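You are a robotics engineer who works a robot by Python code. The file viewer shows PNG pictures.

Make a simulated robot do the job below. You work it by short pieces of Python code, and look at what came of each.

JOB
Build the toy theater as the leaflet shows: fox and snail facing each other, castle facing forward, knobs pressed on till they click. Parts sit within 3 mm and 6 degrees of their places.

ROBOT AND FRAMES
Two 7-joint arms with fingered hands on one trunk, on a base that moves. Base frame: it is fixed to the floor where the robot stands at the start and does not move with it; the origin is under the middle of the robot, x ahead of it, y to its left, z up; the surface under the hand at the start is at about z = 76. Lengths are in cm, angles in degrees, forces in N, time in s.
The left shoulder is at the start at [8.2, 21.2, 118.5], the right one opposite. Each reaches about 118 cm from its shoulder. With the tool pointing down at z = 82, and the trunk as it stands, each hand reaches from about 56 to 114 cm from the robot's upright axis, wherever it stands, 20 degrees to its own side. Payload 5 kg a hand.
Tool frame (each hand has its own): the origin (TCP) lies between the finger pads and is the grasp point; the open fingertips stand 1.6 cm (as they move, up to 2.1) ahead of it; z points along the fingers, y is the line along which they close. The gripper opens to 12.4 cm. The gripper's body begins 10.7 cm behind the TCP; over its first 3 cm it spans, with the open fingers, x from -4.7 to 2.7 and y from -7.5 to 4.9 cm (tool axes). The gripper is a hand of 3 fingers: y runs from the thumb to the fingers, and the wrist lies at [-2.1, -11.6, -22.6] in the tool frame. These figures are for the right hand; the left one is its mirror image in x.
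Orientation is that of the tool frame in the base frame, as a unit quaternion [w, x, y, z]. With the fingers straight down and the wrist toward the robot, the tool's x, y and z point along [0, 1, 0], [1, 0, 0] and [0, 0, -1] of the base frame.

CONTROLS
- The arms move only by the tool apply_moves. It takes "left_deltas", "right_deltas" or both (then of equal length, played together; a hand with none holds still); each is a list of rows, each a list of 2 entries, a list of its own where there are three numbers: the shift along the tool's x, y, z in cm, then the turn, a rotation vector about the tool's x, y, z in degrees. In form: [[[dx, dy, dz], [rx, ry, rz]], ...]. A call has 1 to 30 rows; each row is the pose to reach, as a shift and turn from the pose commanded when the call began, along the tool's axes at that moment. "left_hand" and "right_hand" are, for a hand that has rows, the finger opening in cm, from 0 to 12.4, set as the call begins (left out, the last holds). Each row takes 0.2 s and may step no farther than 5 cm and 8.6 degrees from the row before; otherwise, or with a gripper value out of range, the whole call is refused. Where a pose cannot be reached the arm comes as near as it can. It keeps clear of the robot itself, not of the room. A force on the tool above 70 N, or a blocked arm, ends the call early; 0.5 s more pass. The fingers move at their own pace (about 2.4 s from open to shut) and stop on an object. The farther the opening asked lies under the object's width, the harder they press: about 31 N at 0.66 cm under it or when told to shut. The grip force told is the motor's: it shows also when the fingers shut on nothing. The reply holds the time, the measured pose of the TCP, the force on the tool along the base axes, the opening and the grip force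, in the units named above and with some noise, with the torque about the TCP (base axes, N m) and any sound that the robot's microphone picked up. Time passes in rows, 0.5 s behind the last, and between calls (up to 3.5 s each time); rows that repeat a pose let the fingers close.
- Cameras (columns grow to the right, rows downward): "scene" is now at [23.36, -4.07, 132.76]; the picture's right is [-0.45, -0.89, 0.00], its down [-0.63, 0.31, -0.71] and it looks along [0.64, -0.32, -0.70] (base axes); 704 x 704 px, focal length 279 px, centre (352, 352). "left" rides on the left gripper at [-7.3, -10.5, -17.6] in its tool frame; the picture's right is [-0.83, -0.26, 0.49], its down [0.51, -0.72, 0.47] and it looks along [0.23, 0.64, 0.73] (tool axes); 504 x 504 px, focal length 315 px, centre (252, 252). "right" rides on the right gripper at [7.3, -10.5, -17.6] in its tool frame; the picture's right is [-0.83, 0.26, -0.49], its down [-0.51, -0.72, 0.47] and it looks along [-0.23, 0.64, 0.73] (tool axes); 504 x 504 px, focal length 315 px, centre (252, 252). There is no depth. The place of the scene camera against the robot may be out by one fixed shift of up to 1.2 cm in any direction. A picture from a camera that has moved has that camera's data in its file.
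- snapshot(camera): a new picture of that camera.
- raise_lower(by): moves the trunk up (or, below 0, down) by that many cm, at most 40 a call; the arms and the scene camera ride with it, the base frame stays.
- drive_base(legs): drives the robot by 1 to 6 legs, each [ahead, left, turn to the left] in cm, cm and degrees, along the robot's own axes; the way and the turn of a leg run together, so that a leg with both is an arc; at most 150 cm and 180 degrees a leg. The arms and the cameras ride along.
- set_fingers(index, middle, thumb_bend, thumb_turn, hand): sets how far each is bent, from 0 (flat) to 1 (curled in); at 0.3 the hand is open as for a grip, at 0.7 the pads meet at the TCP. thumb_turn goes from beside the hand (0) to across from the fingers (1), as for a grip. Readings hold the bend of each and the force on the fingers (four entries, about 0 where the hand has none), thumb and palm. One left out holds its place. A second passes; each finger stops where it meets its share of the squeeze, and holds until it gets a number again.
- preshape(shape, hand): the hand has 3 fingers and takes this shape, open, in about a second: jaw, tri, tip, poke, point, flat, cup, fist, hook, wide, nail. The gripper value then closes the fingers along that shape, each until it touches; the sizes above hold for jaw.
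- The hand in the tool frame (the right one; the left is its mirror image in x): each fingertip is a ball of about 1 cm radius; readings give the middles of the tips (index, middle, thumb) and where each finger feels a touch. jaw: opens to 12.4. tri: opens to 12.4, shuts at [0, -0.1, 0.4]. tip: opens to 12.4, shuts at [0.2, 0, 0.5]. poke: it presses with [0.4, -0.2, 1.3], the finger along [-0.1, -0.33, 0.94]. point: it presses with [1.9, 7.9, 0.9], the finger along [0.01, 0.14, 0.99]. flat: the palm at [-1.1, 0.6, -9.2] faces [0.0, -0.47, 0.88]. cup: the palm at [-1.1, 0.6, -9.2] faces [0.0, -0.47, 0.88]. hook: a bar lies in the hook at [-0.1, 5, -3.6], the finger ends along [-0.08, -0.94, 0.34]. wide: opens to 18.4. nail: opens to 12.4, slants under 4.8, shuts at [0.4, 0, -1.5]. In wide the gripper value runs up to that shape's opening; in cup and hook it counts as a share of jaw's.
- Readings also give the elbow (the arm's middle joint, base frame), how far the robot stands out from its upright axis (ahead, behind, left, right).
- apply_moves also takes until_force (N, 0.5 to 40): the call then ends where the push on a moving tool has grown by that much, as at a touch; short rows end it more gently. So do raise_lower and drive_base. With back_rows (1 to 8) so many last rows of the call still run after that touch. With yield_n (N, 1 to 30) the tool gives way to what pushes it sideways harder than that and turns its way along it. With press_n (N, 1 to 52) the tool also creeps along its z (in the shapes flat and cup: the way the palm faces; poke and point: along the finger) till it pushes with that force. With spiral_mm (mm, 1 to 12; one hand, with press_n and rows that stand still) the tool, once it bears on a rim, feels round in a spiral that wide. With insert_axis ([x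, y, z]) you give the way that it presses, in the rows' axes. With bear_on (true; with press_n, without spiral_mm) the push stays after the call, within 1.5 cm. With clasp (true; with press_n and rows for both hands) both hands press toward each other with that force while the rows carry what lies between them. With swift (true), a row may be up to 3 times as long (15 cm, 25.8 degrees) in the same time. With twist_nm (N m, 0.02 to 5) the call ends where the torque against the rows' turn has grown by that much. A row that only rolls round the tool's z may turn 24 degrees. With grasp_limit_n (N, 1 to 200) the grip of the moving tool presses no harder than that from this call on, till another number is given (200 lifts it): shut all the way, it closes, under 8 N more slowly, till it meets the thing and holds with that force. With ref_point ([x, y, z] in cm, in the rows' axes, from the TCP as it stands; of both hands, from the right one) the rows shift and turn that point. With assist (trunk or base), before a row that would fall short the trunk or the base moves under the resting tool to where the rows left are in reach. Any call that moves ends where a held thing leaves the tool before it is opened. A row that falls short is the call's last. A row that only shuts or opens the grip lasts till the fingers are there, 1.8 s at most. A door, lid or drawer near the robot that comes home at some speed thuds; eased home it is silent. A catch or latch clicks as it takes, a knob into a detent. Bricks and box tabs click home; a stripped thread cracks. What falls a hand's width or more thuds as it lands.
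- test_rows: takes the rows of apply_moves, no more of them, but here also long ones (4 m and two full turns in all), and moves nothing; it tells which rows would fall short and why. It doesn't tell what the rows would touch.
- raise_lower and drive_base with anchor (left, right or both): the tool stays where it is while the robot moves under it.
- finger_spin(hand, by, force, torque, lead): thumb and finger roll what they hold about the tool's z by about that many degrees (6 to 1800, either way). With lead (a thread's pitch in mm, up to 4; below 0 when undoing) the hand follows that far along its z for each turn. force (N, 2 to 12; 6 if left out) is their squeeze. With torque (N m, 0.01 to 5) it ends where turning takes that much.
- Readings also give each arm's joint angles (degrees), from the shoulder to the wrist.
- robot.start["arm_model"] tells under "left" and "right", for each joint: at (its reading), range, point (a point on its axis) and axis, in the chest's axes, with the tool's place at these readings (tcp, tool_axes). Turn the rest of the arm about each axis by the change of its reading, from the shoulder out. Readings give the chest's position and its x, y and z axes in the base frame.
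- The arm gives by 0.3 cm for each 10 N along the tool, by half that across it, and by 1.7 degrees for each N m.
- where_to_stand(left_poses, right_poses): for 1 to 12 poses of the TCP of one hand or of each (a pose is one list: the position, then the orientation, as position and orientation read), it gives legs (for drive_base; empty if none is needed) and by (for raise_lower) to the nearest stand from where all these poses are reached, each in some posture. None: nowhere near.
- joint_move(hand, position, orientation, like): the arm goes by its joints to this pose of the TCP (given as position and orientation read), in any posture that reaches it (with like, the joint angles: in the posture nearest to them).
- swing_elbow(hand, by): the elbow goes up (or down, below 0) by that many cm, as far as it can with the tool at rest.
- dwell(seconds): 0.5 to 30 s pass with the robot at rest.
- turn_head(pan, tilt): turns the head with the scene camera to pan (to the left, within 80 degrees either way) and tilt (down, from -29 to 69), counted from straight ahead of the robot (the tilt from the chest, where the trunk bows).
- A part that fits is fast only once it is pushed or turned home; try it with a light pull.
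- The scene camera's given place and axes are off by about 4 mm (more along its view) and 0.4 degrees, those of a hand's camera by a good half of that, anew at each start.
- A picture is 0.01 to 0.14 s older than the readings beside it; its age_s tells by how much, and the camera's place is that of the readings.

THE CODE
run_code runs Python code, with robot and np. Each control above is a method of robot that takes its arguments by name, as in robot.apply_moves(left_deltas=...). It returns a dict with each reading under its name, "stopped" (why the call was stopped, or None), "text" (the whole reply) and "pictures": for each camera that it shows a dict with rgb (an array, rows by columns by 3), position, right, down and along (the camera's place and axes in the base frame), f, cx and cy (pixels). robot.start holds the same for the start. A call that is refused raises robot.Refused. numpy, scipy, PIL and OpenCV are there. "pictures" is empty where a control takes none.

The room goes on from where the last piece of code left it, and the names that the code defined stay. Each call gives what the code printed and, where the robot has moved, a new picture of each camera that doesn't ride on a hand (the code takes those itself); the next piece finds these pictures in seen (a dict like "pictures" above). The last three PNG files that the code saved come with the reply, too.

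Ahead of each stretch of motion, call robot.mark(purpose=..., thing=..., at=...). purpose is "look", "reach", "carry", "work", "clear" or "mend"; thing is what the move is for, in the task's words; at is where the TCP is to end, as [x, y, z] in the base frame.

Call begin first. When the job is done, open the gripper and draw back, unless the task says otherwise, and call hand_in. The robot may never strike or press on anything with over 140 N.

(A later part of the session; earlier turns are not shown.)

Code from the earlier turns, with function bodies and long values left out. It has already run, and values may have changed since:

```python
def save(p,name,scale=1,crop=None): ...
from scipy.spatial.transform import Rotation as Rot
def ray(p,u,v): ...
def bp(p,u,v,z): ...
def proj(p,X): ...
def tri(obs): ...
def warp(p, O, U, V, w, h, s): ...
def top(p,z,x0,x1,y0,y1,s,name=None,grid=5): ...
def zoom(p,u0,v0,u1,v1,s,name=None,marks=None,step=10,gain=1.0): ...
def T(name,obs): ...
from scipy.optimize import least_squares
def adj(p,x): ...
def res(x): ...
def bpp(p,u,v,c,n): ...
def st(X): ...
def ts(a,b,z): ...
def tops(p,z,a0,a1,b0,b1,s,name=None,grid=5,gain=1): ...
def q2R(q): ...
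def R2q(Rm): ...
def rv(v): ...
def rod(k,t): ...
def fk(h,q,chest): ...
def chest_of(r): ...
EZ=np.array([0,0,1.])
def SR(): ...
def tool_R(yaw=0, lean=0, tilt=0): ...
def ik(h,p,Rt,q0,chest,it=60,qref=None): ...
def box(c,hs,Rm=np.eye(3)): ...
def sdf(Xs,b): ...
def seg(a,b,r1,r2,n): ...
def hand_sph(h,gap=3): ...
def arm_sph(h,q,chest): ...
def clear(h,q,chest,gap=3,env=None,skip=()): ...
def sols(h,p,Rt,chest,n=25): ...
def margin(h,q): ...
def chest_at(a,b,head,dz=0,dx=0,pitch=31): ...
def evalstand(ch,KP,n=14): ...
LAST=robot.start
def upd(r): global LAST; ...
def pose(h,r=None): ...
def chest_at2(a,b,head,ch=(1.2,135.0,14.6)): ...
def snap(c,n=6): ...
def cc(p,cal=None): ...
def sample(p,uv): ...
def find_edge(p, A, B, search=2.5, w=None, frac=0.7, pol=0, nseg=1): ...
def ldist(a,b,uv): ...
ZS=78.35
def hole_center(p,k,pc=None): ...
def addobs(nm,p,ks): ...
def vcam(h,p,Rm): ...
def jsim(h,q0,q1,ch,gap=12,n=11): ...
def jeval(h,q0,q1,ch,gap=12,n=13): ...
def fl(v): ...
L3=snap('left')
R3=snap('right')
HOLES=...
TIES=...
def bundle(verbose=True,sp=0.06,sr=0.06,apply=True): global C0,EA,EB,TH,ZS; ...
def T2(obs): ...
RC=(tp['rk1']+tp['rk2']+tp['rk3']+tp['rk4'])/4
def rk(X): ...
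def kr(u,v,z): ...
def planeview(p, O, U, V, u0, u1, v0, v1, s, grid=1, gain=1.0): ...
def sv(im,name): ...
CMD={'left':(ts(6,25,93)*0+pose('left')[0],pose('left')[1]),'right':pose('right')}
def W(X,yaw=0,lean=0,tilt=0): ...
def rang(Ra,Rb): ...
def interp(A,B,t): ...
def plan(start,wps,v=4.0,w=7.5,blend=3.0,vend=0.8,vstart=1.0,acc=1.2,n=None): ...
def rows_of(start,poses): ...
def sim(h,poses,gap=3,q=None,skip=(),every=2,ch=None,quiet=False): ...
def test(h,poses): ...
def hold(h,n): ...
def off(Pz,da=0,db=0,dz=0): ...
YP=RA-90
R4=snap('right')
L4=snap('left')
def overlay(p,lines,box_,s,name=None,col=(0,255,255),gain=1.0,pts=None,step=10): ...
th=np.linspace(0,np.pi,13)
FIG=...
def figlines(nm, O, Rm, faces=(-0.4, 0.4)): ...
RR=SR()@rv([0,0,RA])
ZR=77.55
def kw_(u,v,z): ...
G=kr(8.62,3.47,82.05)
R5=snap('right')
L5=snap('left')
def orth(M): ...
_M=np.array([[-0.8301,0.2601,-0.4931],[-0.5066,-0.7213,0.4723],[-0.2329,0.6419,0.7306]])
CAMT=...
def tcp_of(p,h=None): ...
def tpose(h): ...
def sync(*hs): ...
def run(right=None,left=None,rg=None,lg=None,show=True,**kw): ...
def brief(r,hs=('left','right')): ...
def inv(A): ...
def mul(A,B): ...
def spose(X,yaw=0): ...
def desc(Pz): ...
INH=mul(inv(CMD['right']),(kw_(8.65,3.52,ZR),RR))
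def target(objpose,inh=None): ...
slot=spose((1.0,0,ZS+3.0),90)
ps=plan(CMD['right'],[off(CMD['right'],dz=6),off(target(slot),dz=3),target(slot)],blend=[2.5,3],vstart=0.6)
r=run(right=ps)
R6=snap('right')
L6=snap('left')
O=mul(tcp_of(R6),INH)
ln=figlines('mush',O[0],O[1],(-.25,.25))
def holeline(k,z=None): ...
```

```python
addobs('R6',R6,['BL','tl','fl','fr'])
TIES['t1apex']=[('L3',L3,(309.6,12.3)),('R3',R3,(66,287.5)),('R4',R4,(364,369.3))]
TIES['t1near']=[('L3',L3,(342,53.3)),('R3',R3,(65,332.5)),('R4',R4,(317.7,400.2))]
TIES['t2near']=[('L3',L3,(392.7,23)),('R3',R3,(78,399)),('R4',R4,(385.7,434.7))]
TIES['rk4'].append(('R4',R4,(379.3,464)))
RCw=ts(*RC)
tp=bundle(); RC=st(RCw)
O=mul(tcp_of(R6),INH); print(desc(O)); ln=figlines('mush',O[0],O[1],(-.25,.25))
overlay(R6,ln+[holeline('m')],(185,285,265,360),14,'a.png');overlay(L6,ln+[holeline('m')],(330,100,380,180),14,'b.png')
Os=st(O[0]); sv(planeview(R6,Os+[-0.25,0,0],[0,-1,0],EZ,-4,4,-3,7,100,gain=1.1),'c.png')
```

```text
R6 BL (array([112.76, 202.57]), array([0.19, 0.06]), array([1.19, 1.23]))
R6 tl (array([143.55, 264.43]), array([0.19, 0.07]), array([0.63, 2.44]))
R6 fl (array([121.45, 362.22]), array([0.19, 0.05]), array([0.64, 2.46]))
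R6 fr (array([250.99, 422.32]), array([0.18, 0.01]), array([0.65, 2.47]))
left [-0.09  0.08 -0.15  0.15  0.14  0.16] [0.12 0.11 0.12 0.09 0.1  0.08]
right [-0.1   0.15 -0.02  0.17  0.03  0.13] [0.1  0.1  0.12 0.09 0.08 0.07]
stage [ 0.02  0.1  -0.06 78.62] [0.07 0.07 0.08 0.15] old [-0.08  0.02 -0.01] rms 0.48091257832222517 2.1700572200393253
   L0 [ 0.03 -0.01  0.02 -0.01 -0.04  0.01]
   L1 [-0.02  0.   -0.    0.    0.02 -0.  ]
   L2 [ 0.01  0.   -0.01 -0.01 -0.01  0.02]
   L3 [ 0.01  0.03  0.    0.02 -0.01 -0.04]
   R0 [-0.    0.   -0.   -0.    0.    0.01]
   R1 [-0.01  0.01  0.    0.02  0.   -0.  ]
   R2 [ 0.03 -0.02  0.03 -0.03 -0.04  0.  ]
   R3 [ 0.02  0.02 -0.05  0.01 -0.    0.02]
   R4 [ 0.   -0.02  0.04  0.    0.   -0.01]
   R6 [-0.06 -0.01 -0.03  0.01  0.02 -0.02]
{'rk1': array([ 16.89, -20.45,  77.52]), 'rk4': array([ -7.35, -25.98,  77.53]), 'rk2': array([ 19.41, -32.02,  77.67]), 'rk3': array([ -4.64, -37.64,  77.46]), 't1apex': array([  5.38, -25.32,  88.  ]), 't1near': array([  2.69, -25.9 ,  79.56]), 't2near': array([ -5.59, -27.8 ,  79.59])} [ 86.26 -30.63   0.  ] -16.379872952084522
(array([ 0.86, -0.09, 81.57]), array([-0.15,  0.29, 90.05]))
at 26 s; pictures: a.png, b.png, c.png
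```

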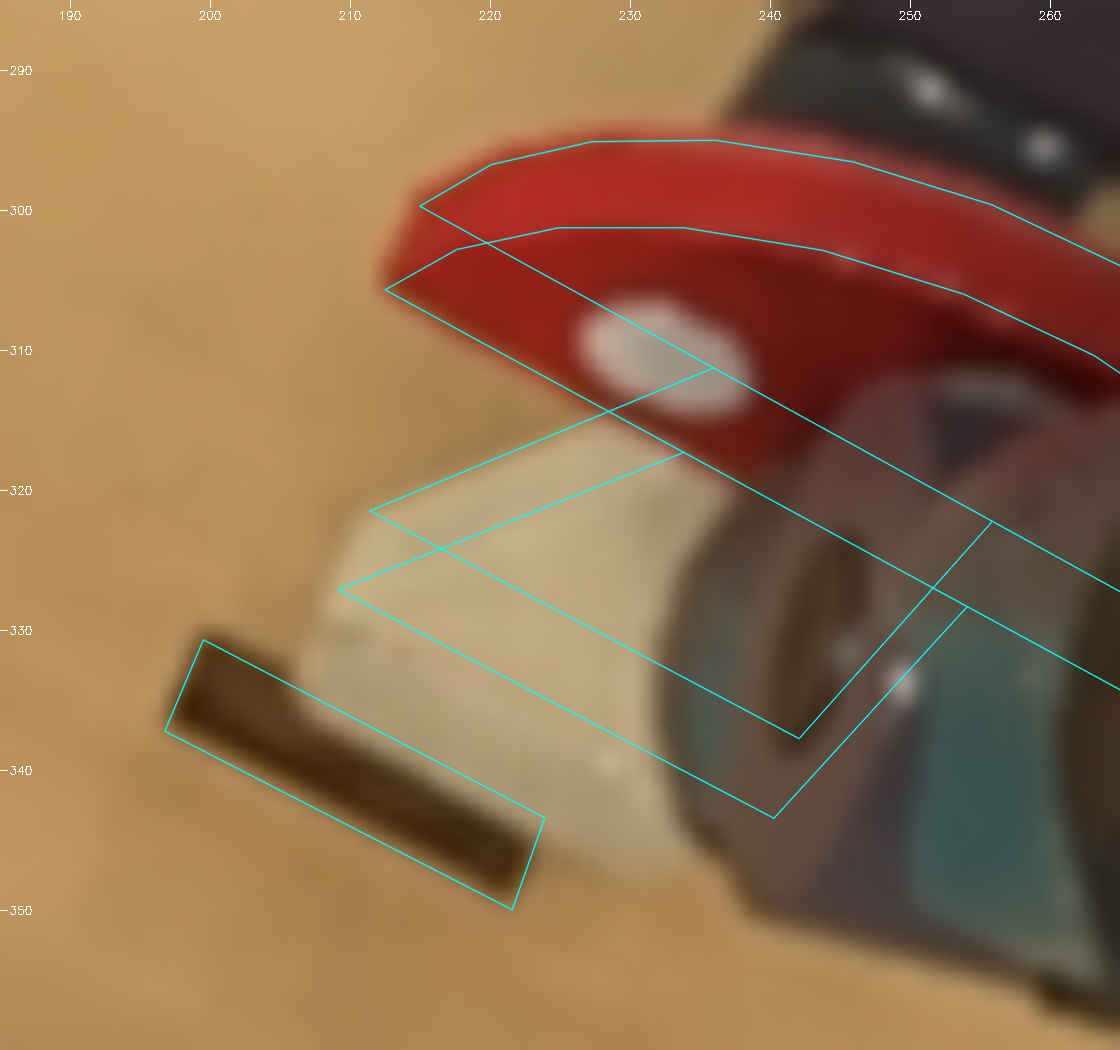

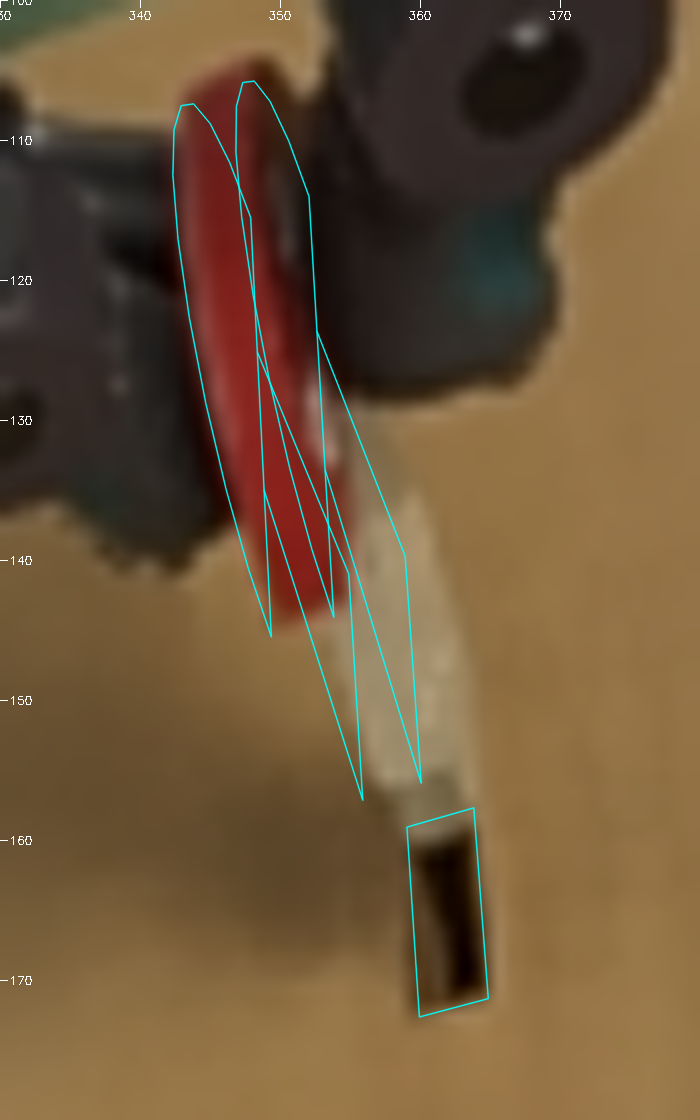

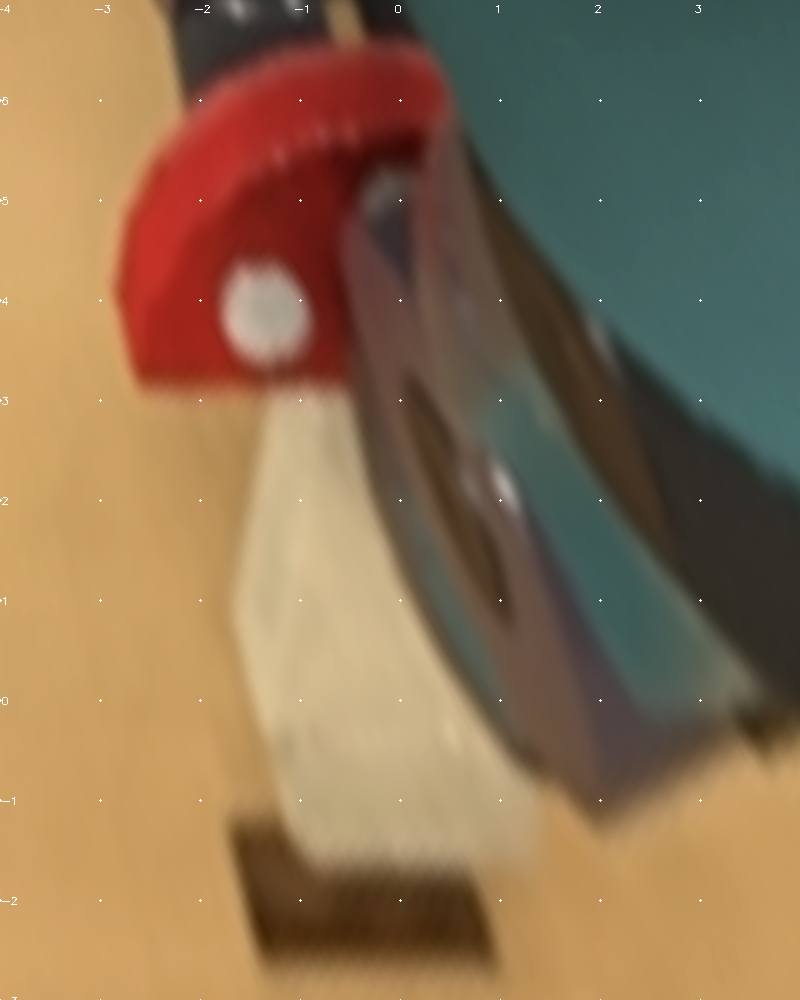

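```python
print('tab front +b',T2([(R6,206.3,335.6),(L6,364.2,159.3)]))
print('stem front +b',T2([(R6,208.7,327.5),(L6,361.5,155.0)]))
print('stem back +b',T2([(R6,210.7,321.7),(L6,356.8,156.2)]))
print('cap front +b',T2([(R6,211.8,305.3),(L6,354.7,143.5)]))
print('cap back +b',T2([(R6,214.6,298.8),(L6,349.6,145.0)]))
a=zoom(R6,195,315,245,355,20,gain=1.15); sv(a,'a.png')
im=L6['rgb'].astype(float); q=dict(L6); q['rgb']=np.clip((im[...,2:3]-40)*3,0,255).repeat(3,2).astype(np.uint8); zoom(q,345,125,375,175,20,'b.png',step=5)
im=R6['rgb'].astype(float); q=dict(R6); q['rgb']=np.clip((im[...,2:3]-70)*3.5,0,255).repeat(3,2).astype(np.uint8); zoom(q,195,310,245,355,20,'c.png',step=5)
```

```text
tab front +b (array([ 0.35,  1.02, 80.53]), np.float64(0.1))
stem front +b (array([ 0.43,  1.42, 81.76]), np.float64(0.4))
stem back +b (array([ 0.96,  1.43, 81.77]), np.float64(0.0))
cap front +b (array([ 0.5 ,  2.61, 84.86]), np.float64(0.2))
cap back +b (array([ 1.06,  2.6 , 84.86]), np.float64(0.1))
at 26 s; pictures: a.png, b.png, c.png
```

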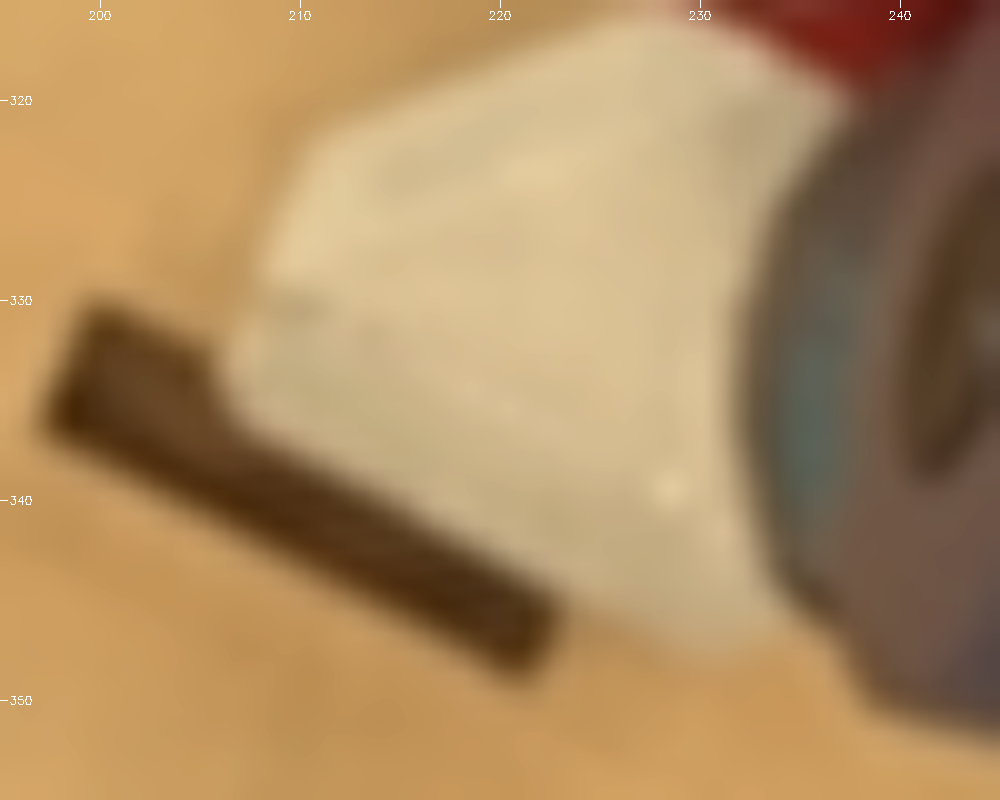

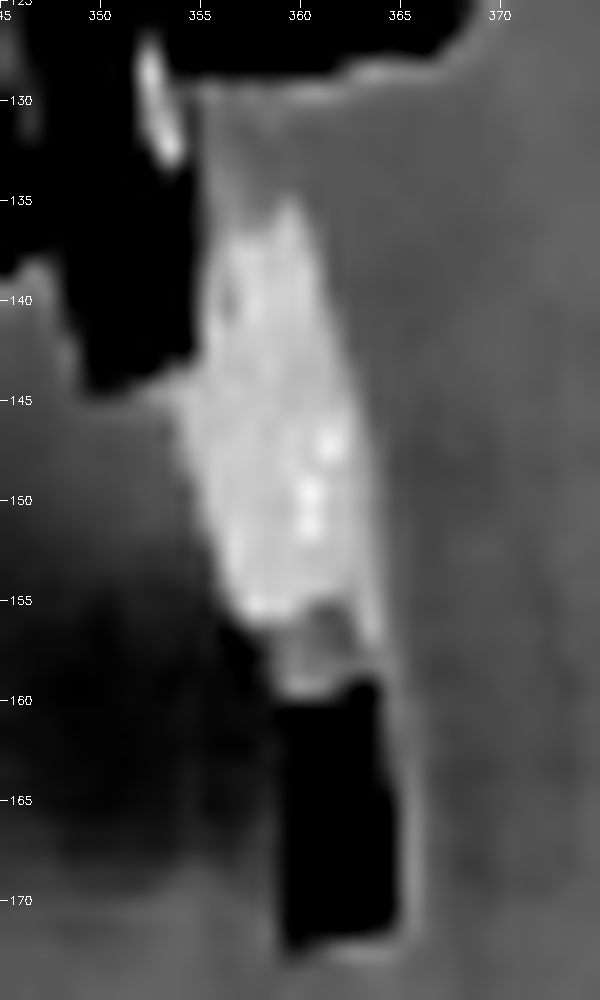

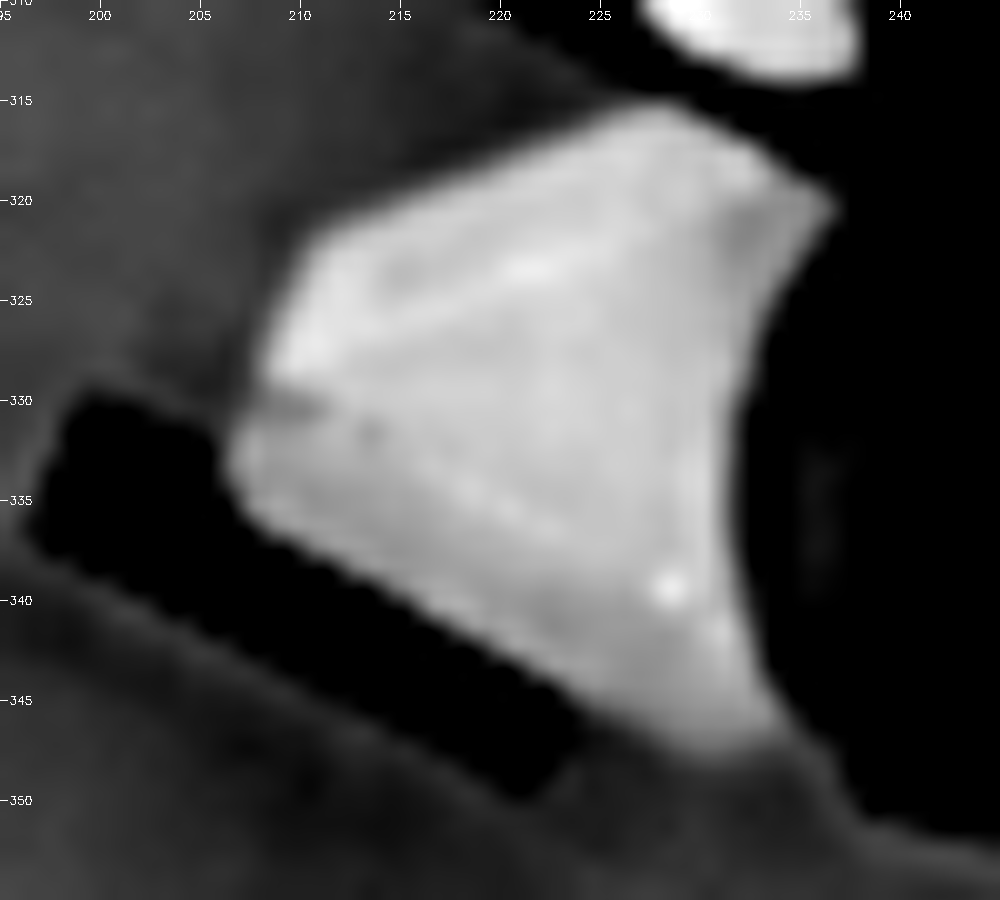

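```python
Om=(ts(0.70,0.0,81.77),SR()@rv([0,1.6,0])@rv([0,0,90]))
INH=mul(inv(tcp_of(R6)),Om); print(INH)
FIG['tab']=[np.array([[-1.1,0],[-1.1,-1.25],[1.1,-1.25],[1.1,0]])]
def figl(nm,O,t=0.27): return figlines(nm,O[0],O[1],(-t,t))+figlines('tab',O[0],O[1],(-t,t))
sync('right')
r=run(right=plan(CMD['right'],[target(spose((1.0,0,ZS+1.65),90))],v=0.8,vend=0.3,vstart=0.5))
R7=snap('right');L7=snap('left');O=mul(tcp_of(R7),INH); print(desc(O))
ln=figl('mush',O)
overlay(R7,ln+[holeline('m')],(185,285,265,360),14,'a.png');overlay(L7,ln+[holeline('m')],(330,105,380,180),14,'b.png')
```

```text
(array([0.22, 0.01, 4.26]), array([[ 1.  ,  0.  , -0.  ],
       [ 0.  , -1.  ,  0.02],
       [-0.  , -0.02, -1.  ]]))
right at [ 0.91 -0.11 84.39] err [ 0.01  0.09 -0.14] rot [0.   0.34 0.08]
t 27.5 stopped: None
  right F [-0.23  0.77  0.5 ] T [0.   0.02 0.01] gap 0.41 grip 19.8 [11.9, 5.9, 0.1, 0.0, 17.8, 0.1] tips [[0.83, 0.93, 0.49], [-1.51, 0.96, 0.44], [0.12, -1.14, 0.29]] touch [[0.81, 0.27, 0.36], [-1.52, 0.1, 0.37], [0.02, -0.44, 0.34]]
     q [87.8, 27.3, -101.8, 93.6, 33.1, -64.2, 85.8] [(3.5, 'leaflet'), (3.4, 'leaflet')]
(array([ 0.99,  0.09, 80.13]), array([ 0.27,  0.26, 90.08]))
at 27 s; pictures: scene, a.png, b.png
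```

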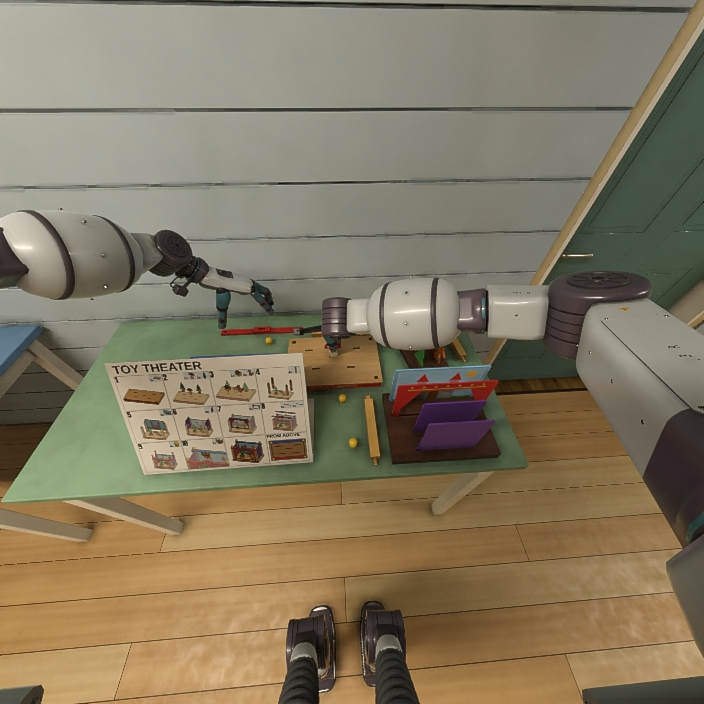

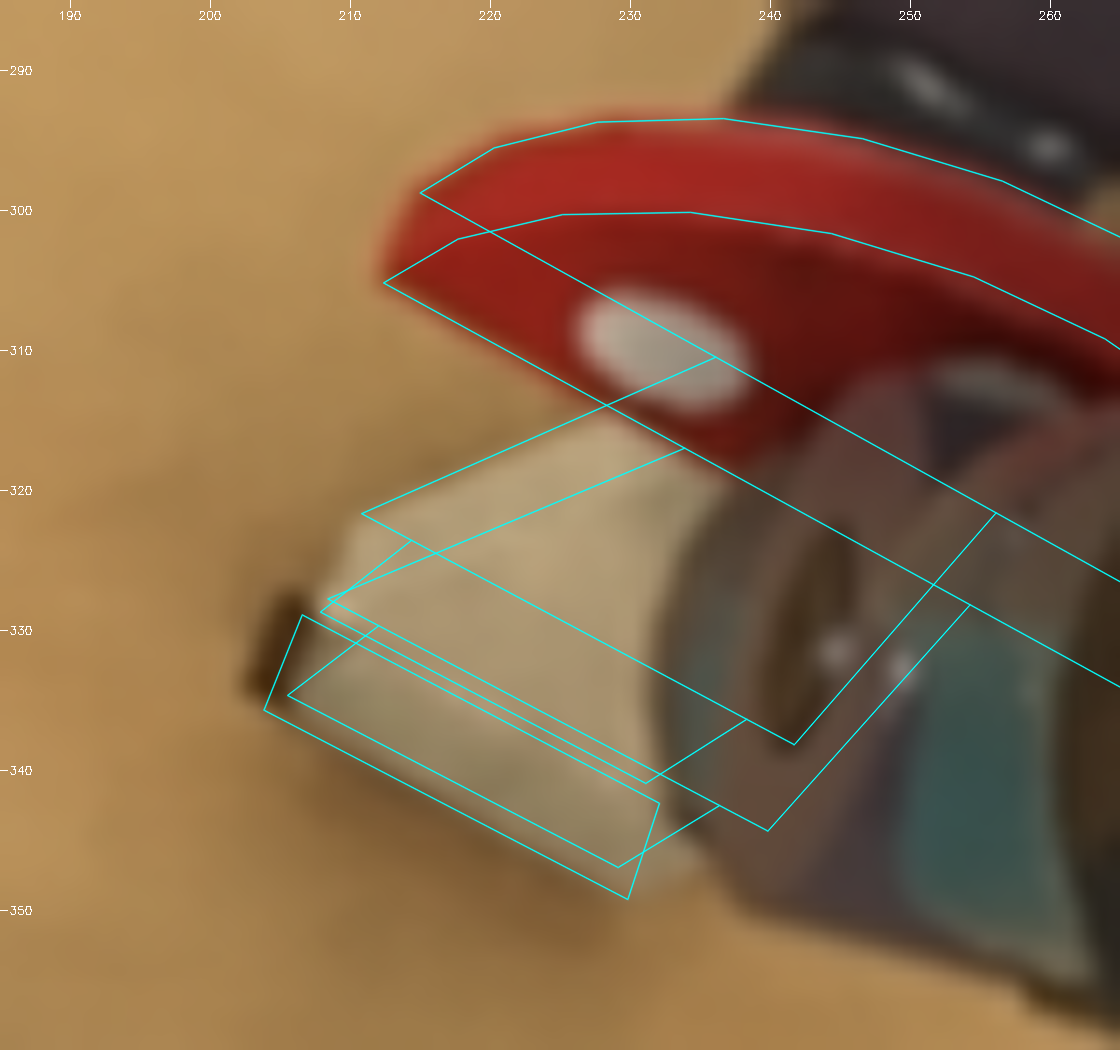

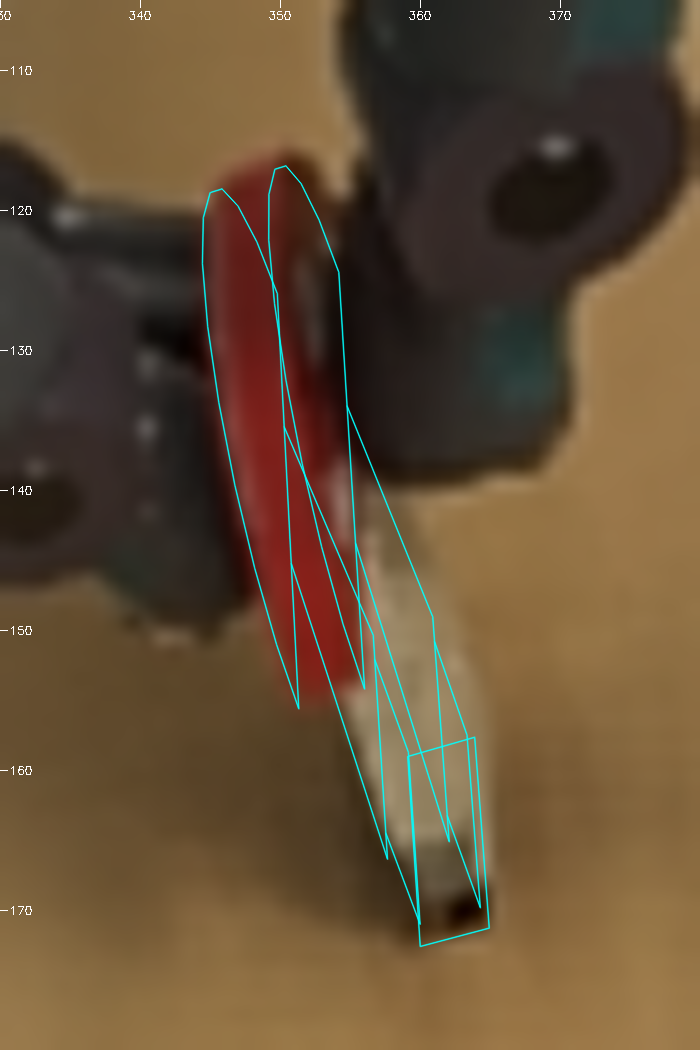

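```python
addobs('R7',R7,['BL','tl','fl','fr'])
for n,p in (('L6',L6),('L7',L7)):
    print([np.round(hole_center(p,k)[1]-HOLES[k][:2],2).tolist() for k in ('BL','FL','tl','fl','FR')])
q=dict(R7); q['rgb']=np.clip((R7['rgb'][...,2:3].astype(float)-30)*2.5,0,255).repeat(3,2).astype(np.uint8); zoom(q,195,310,245,355,20,'a.png',step=5)
q=dict(L7); q['rgb']=np.clip((L7['rgb'][...,2:3].astype(float)-10)*2.5,0,255).repeat(3,2).astype(np.uint8); zoom(q,345,135,375,180,20,'b.png',step=5)
print(desc(tcp_of(R6)),desc(tcp_of(R7)),LAST['right_position'],tcp_of(R7)[0])
```

```text
R7 BL (array([113.13, 194.55]), array([0.07, 0.19]), array([1.19, 1.22]))
R7 tl (array([145.8, 258.7]), array([0.07, 0.18]), array([0.63, 2.44]))
R7 fl (array([123.42, 361.11]), array([0.07, 0.14]), array([0.64, 2.45]))
R7 fr (array([260.54, 425.02]), array([0.07, 0.14]), array([0.64, 2.47]))
[[0.01, -0.04], [0.02, -0.05], [0.03, -0.03], [0.02, -0.06], [0.02, -0.07]]
[[0.01, -0.04], [0.02, -0.05], [0.03, -0.02], [0.0, -0.05], [0.02, -0.07]]
(array([ 0.72, -0.2 , 86.03]), array([-126.97, -127.46,    0.58])) (array([ 0.91, -0.11, 84.39]), array([126.39, 127.04,   0.82])) [86.99, -31.08, 84.36] [ 87.1  -30.99  84.39]
at 27 s; pictures: a.png, b.png
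```

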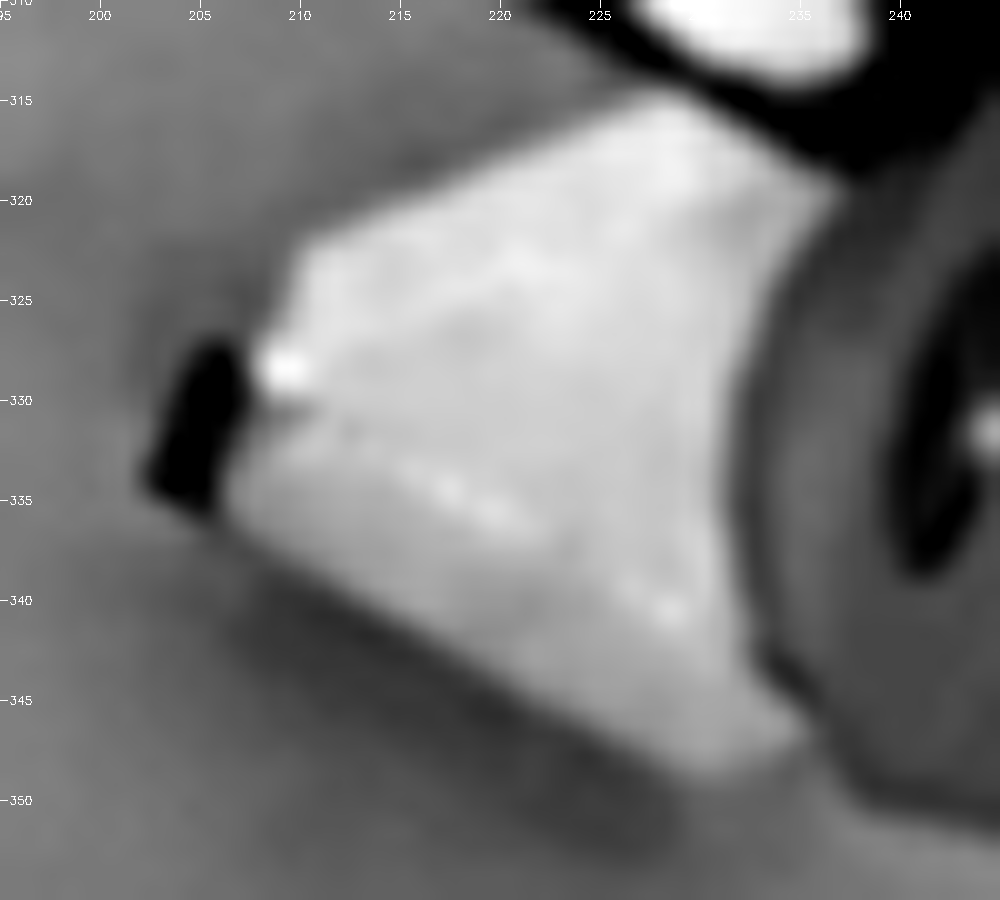

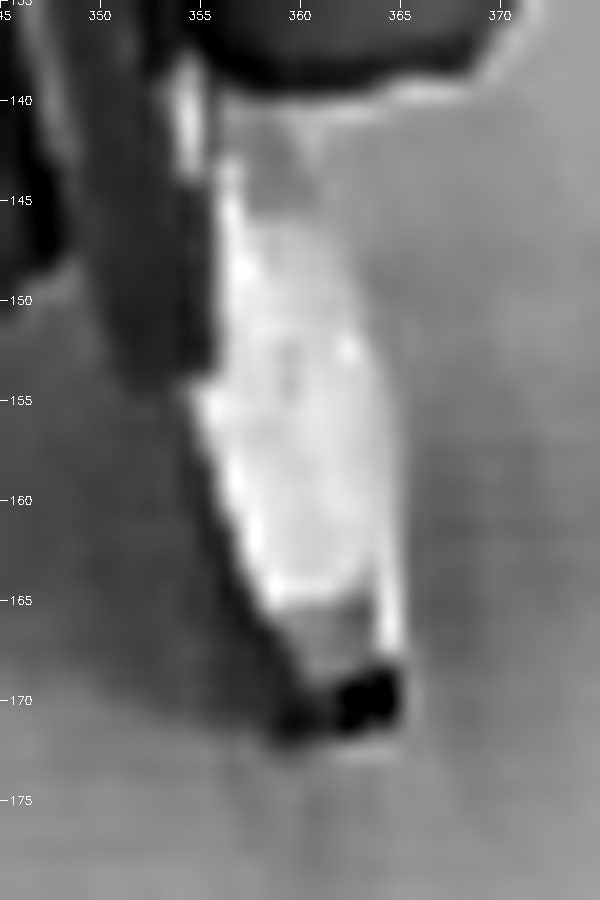

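```python
for i in range(3):
    p=robot.snapshot(camera='right')['pictures']['right']; p['cam']='right'
    print(p['age_s'],st(p['position']),st(tcp_of(p)[0]),[np.round(hole_center(p,k)[1]-HOLES[k][:2],2).tolist() for k in ('BL','tl','fl','fr')])
for p in (R6,R7): print(st(p['position']),[np.round(hole_center(p,k)[1]-HOLES[k][:2],2).tolist() for k in ('BL','tl','fl','fr')])
```

```text
0.02 [ -9.89   7.2  101.78] [ 0.91 -0.11 84.39] [[0.07, 0.19], [0.07, 0.18], [0.07, 0.14], [0.07, 0.14]]
0.02 [ -9.89   7.2  101.78] [ 0.91 -0.11 84.39] [[0.06, 0.19], [0.07, 0.18], [0.07, 0.14], [0.07, 0.14]]
0.02 [ -9.89   7.2  101.78] [ 0.91 -0.11 84.39] [[0.07, 0.19], [0.07, 0.18], [0.07, 0.14], [0.07, 0.14]]
[ -9.69   7.13 103.65] [[0.08, 0.04], [0.08, 0.04], [0.08, 0.02], [0.08, -0.0]]
[ -9.89   7.2  101.78] [[0.07, 0.19], [0.07, 0.18], [0.07, 0.14], [0.07, 0.14]]
at 27 s; pictures: none, as the robot has not moved
```

```python
_cc=cc
def cc(p,cal=None):
    q=_cc(p,cal)
    if cal is None and 'adj' in p: q=adj(q,p['adj'])
    return q
def reloc(p,ks,extra=(),sp=0.1,sr=0.08,quiet=False):
    p.pop('adj',None); pc=cc(p); o=[(k,hole_center(p,k)) for k in ks]; o=[(ts(*HOLES[k][:2],ZS),v[0]) for k,v in o if v is not None]+list(extra)
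    def res(x): 
        q=adj(pc,x); return np.r_[np.ravel([(proj(q,X)-uv)/0.2 for X,uv in o]),x/[sp,sp,sp,sr,sr,sr]]
    so=least_squares(res,np.zeros(6)); p['adj']=so.x
    if not quiet: print('reloc',p['cam'],len(o),SR().T@so.x[:3],SR().T@so.x[3:],'res',np.round(np.abs(so.fun[:-6]).max()*0.2,2))
def tcp_true(p): return tcp_of(adj(p,p['adj']),p['cam']) if 'adj' in p else tcp_of(p)
tp=bundle(verbose=True,sp=0.09,sr=0.07); RC=st(RCw)
reloc(R7,['BL','tl','fl','fr']);reloc(L7,['BL','FL','tl','fl','FR'])
reloc(R6,['BL','tl','fl','fr']);reloc(L6,['BL','FL','tl','fl','FR'])
print('tab front +b',T2([(R7,206.0,336.1),(L7,365.0,168.2)]))
print('stem front +b',T2([(R7,207.8,328.8),(L7,363.4,164.0)]))
print('stem back +b',T2([(R7,210.2,322.2),(L7,358.4,165.5)]))
print('cap front +b',T2([(R7,211.8,304.8),(L7,356.2,153.8)]))
print('cap back +b',T2([(R7,214.8,298.2),(L7,351.4,155.3)]))
print('tab front -b',st(bp(cc(R7),230.5,349.4,78.8)),st(bp(cc(R7),206,336.1,78.8)))
print(desc(tcp_true(R7)),desc(tcp_true(R6)))
```

```text
left [-0.08  0.09 -0.16  0.13  0.12  0.14] [0.12 0.11 0.13 0.09 0.11 0.09]
right [-0.09  0.17 -0.02  0.16  0.02  0.14] [0.11 0.11 0.13 0.09 0.09 0.08]
stage [-0.01  0.03  0.03 78.63] [0.08 0.08 0.09 0.15] old [-0.08  0.02  0.02] rms 0.45832365258747354 2.1002105014304107
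   L0 [ 0.04 -0.02  0.03 -0.01 -0.03  0.  ]
   L1 [-0.03 -0.    0.   -0.    0.02 -0.01]
   L2 [ 0.02  0.02 -0.02 -0.   -0.01  0.02]
   L3 [ 0.    0.05  0.01  0.02 -0.   -0.05]
   R0 [-0.    0.01 -0.   -0.   -0.    0.02]
   R1 [-0.01  0.01  0.01  0.02 -0.   -0.  ]
   R2 [ 0.04 -0.01  0.06 -0.02 -0.04  0.02]
   R3 [ 0.05  0.03 -0.09  0.01 -0.01  0.03]
   R4 [ 0.02 -0.03  0.06  0.01 -0.   -0.02]
   R6 [-0.05  0.02 -0.03  0.01  0.    0.  ]
   R7 [-0.07 -0.08 -0.03 -0.02  0.02 -0.05]
{'rk1': array([ 16.89, -20.46,  77.51]), 'rk4': array([ -7.35, -25.98,  77.54]), 'rk2': array([ 19.38, -32.03,  77.69]), 'rk3': array([ -4.63, -37.64,  77.43]), 't1apex': array([  5.37, -25.33,  88.01]), 't1near': array([  2.69, -25.91,  79.56]), 't2near': array([ -5.59, -27.8 ,  79.6 ])} [ 86.25 -30.6    0.  ] -16.350439311745895
reloc right 4 [-0.04 -0.09 -0.03] [-0.03  0.01 -0.06] res 0.19
reloc left 5 [-0.03  0.04  0.  ] [ 0.02 -0.   -0.01] res 0.15
reloc right 4 [-0.06  0.   -0.03] [0.02 0.   0.  ] res 0.12
reloc left 5 [-0.03  0.04 -0.  ] [ 0.02 -0.   -0.02] res 0.12
tab front +b (array([ 0.59,  0.94, 78.83]), np.float64(0.1))
stem front +b (array([ 0.55,  1.37, 80.09]), np.float64(0.2))
stem back +b (array([ 1.16,  1.38, 80.06]), np.float64(0.0))
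cap front +b (array([ 0.72,  2.55, 83.19]), np.float64(0.1))
cap back +b (array([ 1.28,  2.53, 83.17]), np.float64(0.2))
tab front -b [ 0.55 -1.36 78.8 ] [ 0.59  0.94 78.8 ]
(array([ 0.87, -0.26, 84.36]), array([126.48, 126.93,   0.77])) (array([ 0.67, -0.22, 85.99]), array([-126.99, -127.42,    0.56]))
at 27 s; pictures: none, as the robot has not moved
```

```python
sync('right'); A=CMD['right']
ps=[off(A,0.03,0.06,0.15),off(A,0.09,0.19,0.15),off(A,0.09,0.19,0.0)]+[off(A,0.09,0.19,-d) for d in (0.25,0.5,0.8,1.1,1.4,1.6,1.8)]
r=run(right=ps,until_force=4)
R8=snap('right');L8=snap('left');reloc(R8,['BL','tl','fl','fr']);reloc(L8,['BL','FL','tl','fl','FR'])
print(desc(tcp_true(R8)))
ln=figl('mush',spose((1,0,ZS),90))
overlay(R8,ln,(185,285,265,360),14,'a.png');overlay(L8,ln,(330,110,380,185),14,'b.png')
```

```text
right at [ 1.14 -0.01 84.2 ] err [ 0.13 -0.06  1.61] rot [-0.02  0.04 -0.18]
t 29.4 stopped: stopped in row 7 (right hand): the force on the tool changed by as much as was asked; the commanded pose now lies on the row's line, as far along as the tool got
  * stopped in row 7 (right hand) the force on the tool changed by as much as was asked; the commanded pose now lies on the row's line, as far along as the tool got
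  right F [-0.48 -0.14  1.7 ] T [-0.03  0.05  0.01] gap 0.43 grip 19.9 [12.3, 6.1, 0.0, 0.0, 18.5, 0.0] tips [[0.83, 0.93, 0.49], [-1.51, 0.96, 0.44], [0.11, -1.21, 0.21]] touch [[0.73, 0.21, 0.37], [-1.51, 0.12, 0.38], [-0.02, -0.42, 0.28]]
     q [88.1, 26.9, -102.0, 93.2, 33.2, -64.0, 86.0] [(3.8, 'leaflet'), (3.2, 'leaflet')]
reloc right 4 [-0.06  0.01 -0.03] [-0.    0.01  0.06] res 0.13
reloc left 5 [-0.03  0.04 -0.02] [ 0.02 -0.   -0.01] res 0.16
(array([ 1.09,  0.01, 84.17]), array([126.57, 126.89,   0.74]))
at 29 s; pictures: scene, a.png, b.png
```

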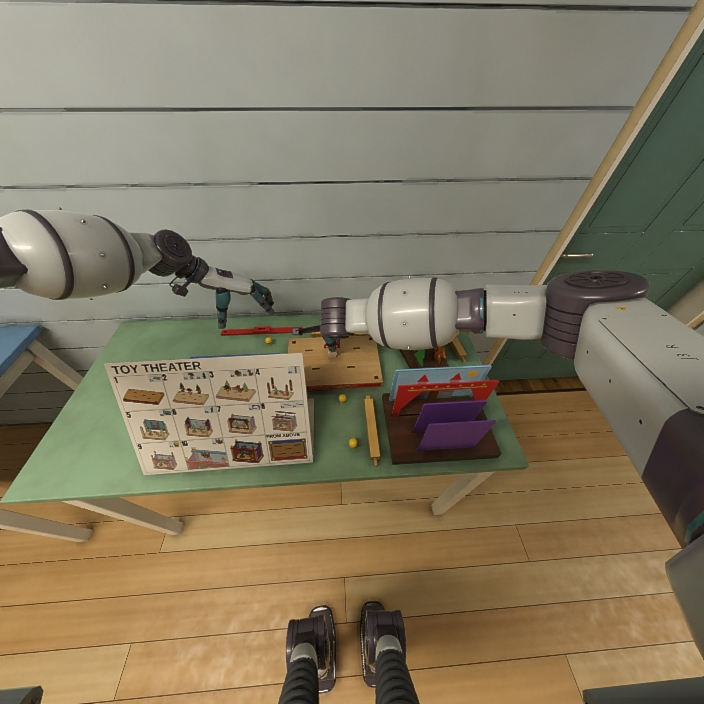

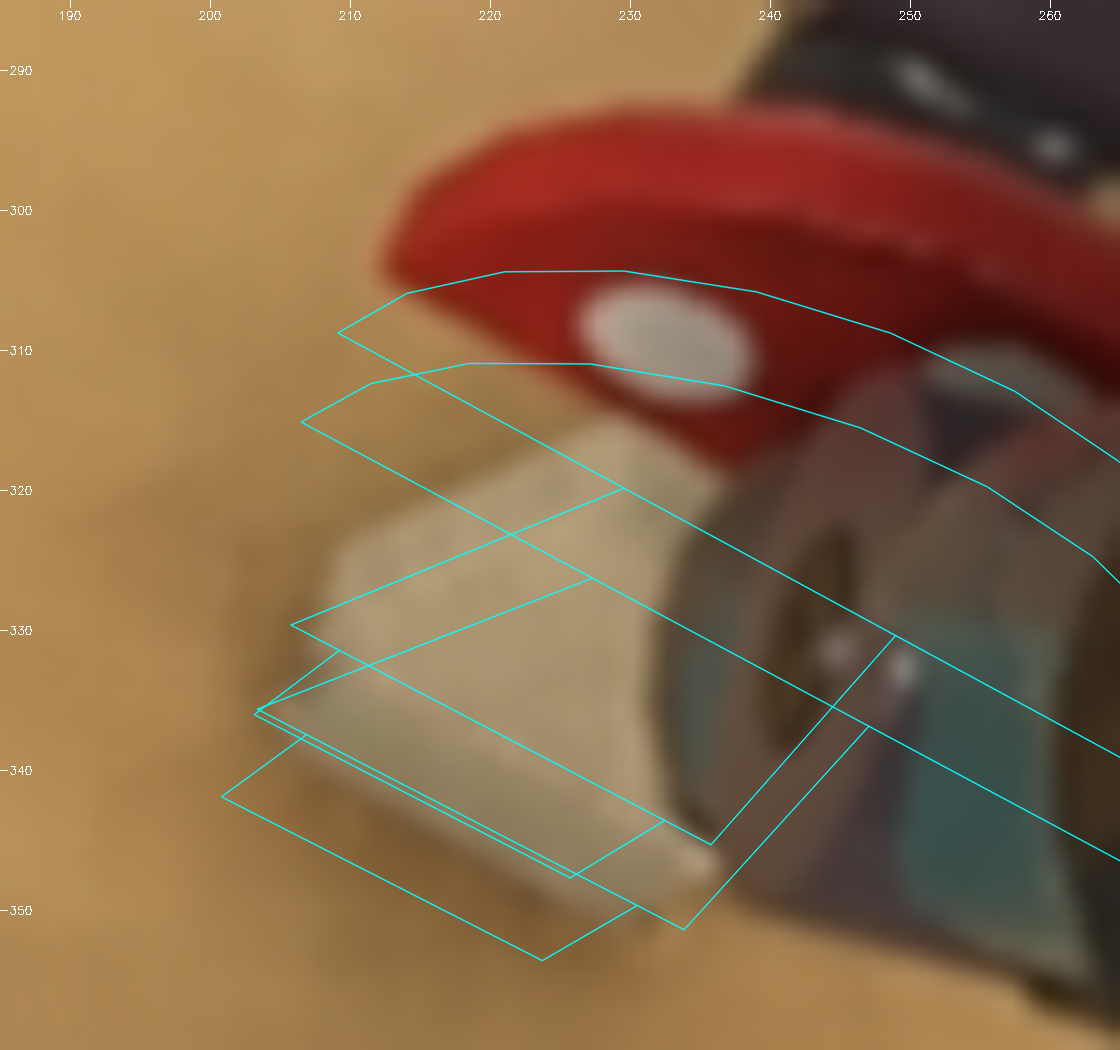

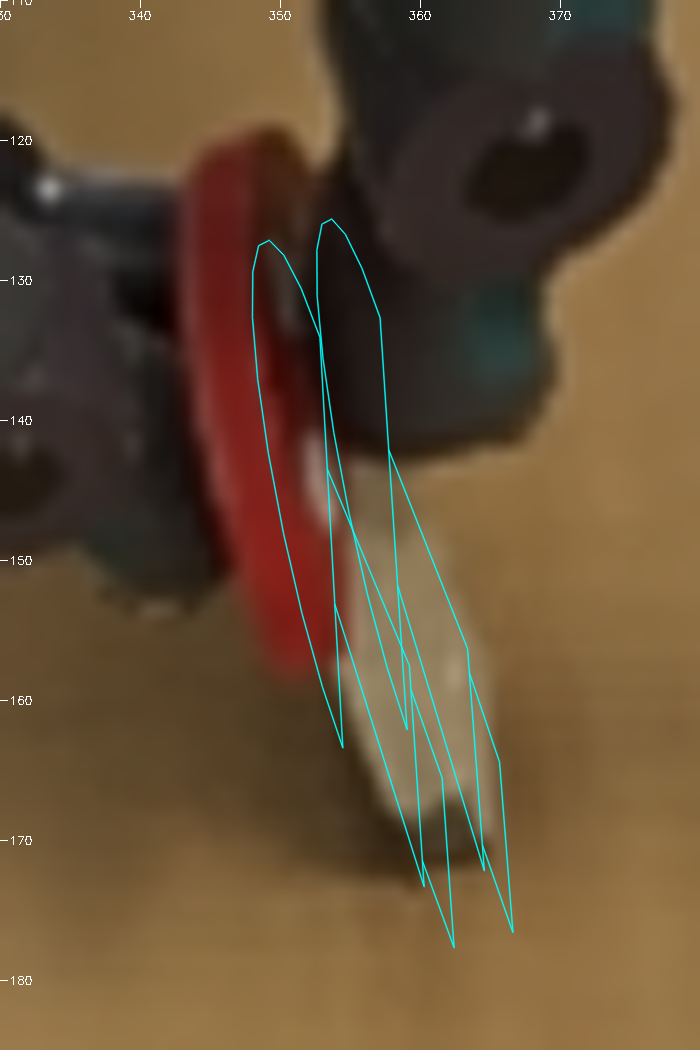

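```python
robot.mark(purpose='carry',thing='mushroom',at=fl(ts(1,0,83)))
A=CMD['right']
r=run(right=[off(A,0,0,0.25),off(A,0.05,0,0.5)])
R9=snap('right');L9=snap('left');reloc(R9,['BL','tl','fl','fr']);reloc(L9,['BL','FL','tl','fl','FR'])
print(desc(tcp_true(R9)))
def chan(p,w,lo,g):
    q=dict(p); q.pop('f32',None); q['rgb']=np.clip(((p['rgb'].astype(float)@np.array(w,float))[...,None]-lo)*g,0,255).repeat(3,2).astype(np.uint8); return q
zoom(R9,195,285,255,355,15,'a.png',step=5); zoom(L9,338,112,372,178,16,'b.png',step=5,gain=1.3)
sv(np.hstack([zoom(chan(R9,[0,0,1],30,2.5),195,305,245,355,15,step=5),zoom(chan(L9,[0,0,1],10,2.5),345,128,375,178,15,step=5)]),'c.png')
```

```text
right at [ 1.16 -0.09 84.72] err [-0.03 -0.08  0.02] rot [-0.07  0.01  0.04]
t 30.1 stopped: None
  right F [-0.25  0.14  1.2 ] T [-0.02  0.    0.  ] gap 0.4 grip 20.1 [11.8, 6.1, 0.0, 0.0, 17.8, 0.0] tips [[0.83, 0.93, 0.49], [-1.51, 0.96, 0.44], [0.11, -1.21, 0.21]] touch [[0.77, 0.23, 0.39], [-1.53, 0.09, 0.45], [-0.02, -0.45, 0.3]]
     q [88.3, 27.2, -101.7, 93.7, 33.4, -64.3, 85.8] [(3.8, 'leaflet'), (3.4, 'leaflet')]
reloc right 4 [-0.11 -0.02  0.02] [ 0.01 -0.    0.01] res 0.16
reloc left 5 [-0.03  0.04  0.01] [ 0.02 -0.01 -0.01] res 0.13
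(array([ 1.05, -0.1 , 84.74]), array([126.56, 126.85,   0.67]))
at 30 s; pictures: scene, a.png, b.png, c.png
```

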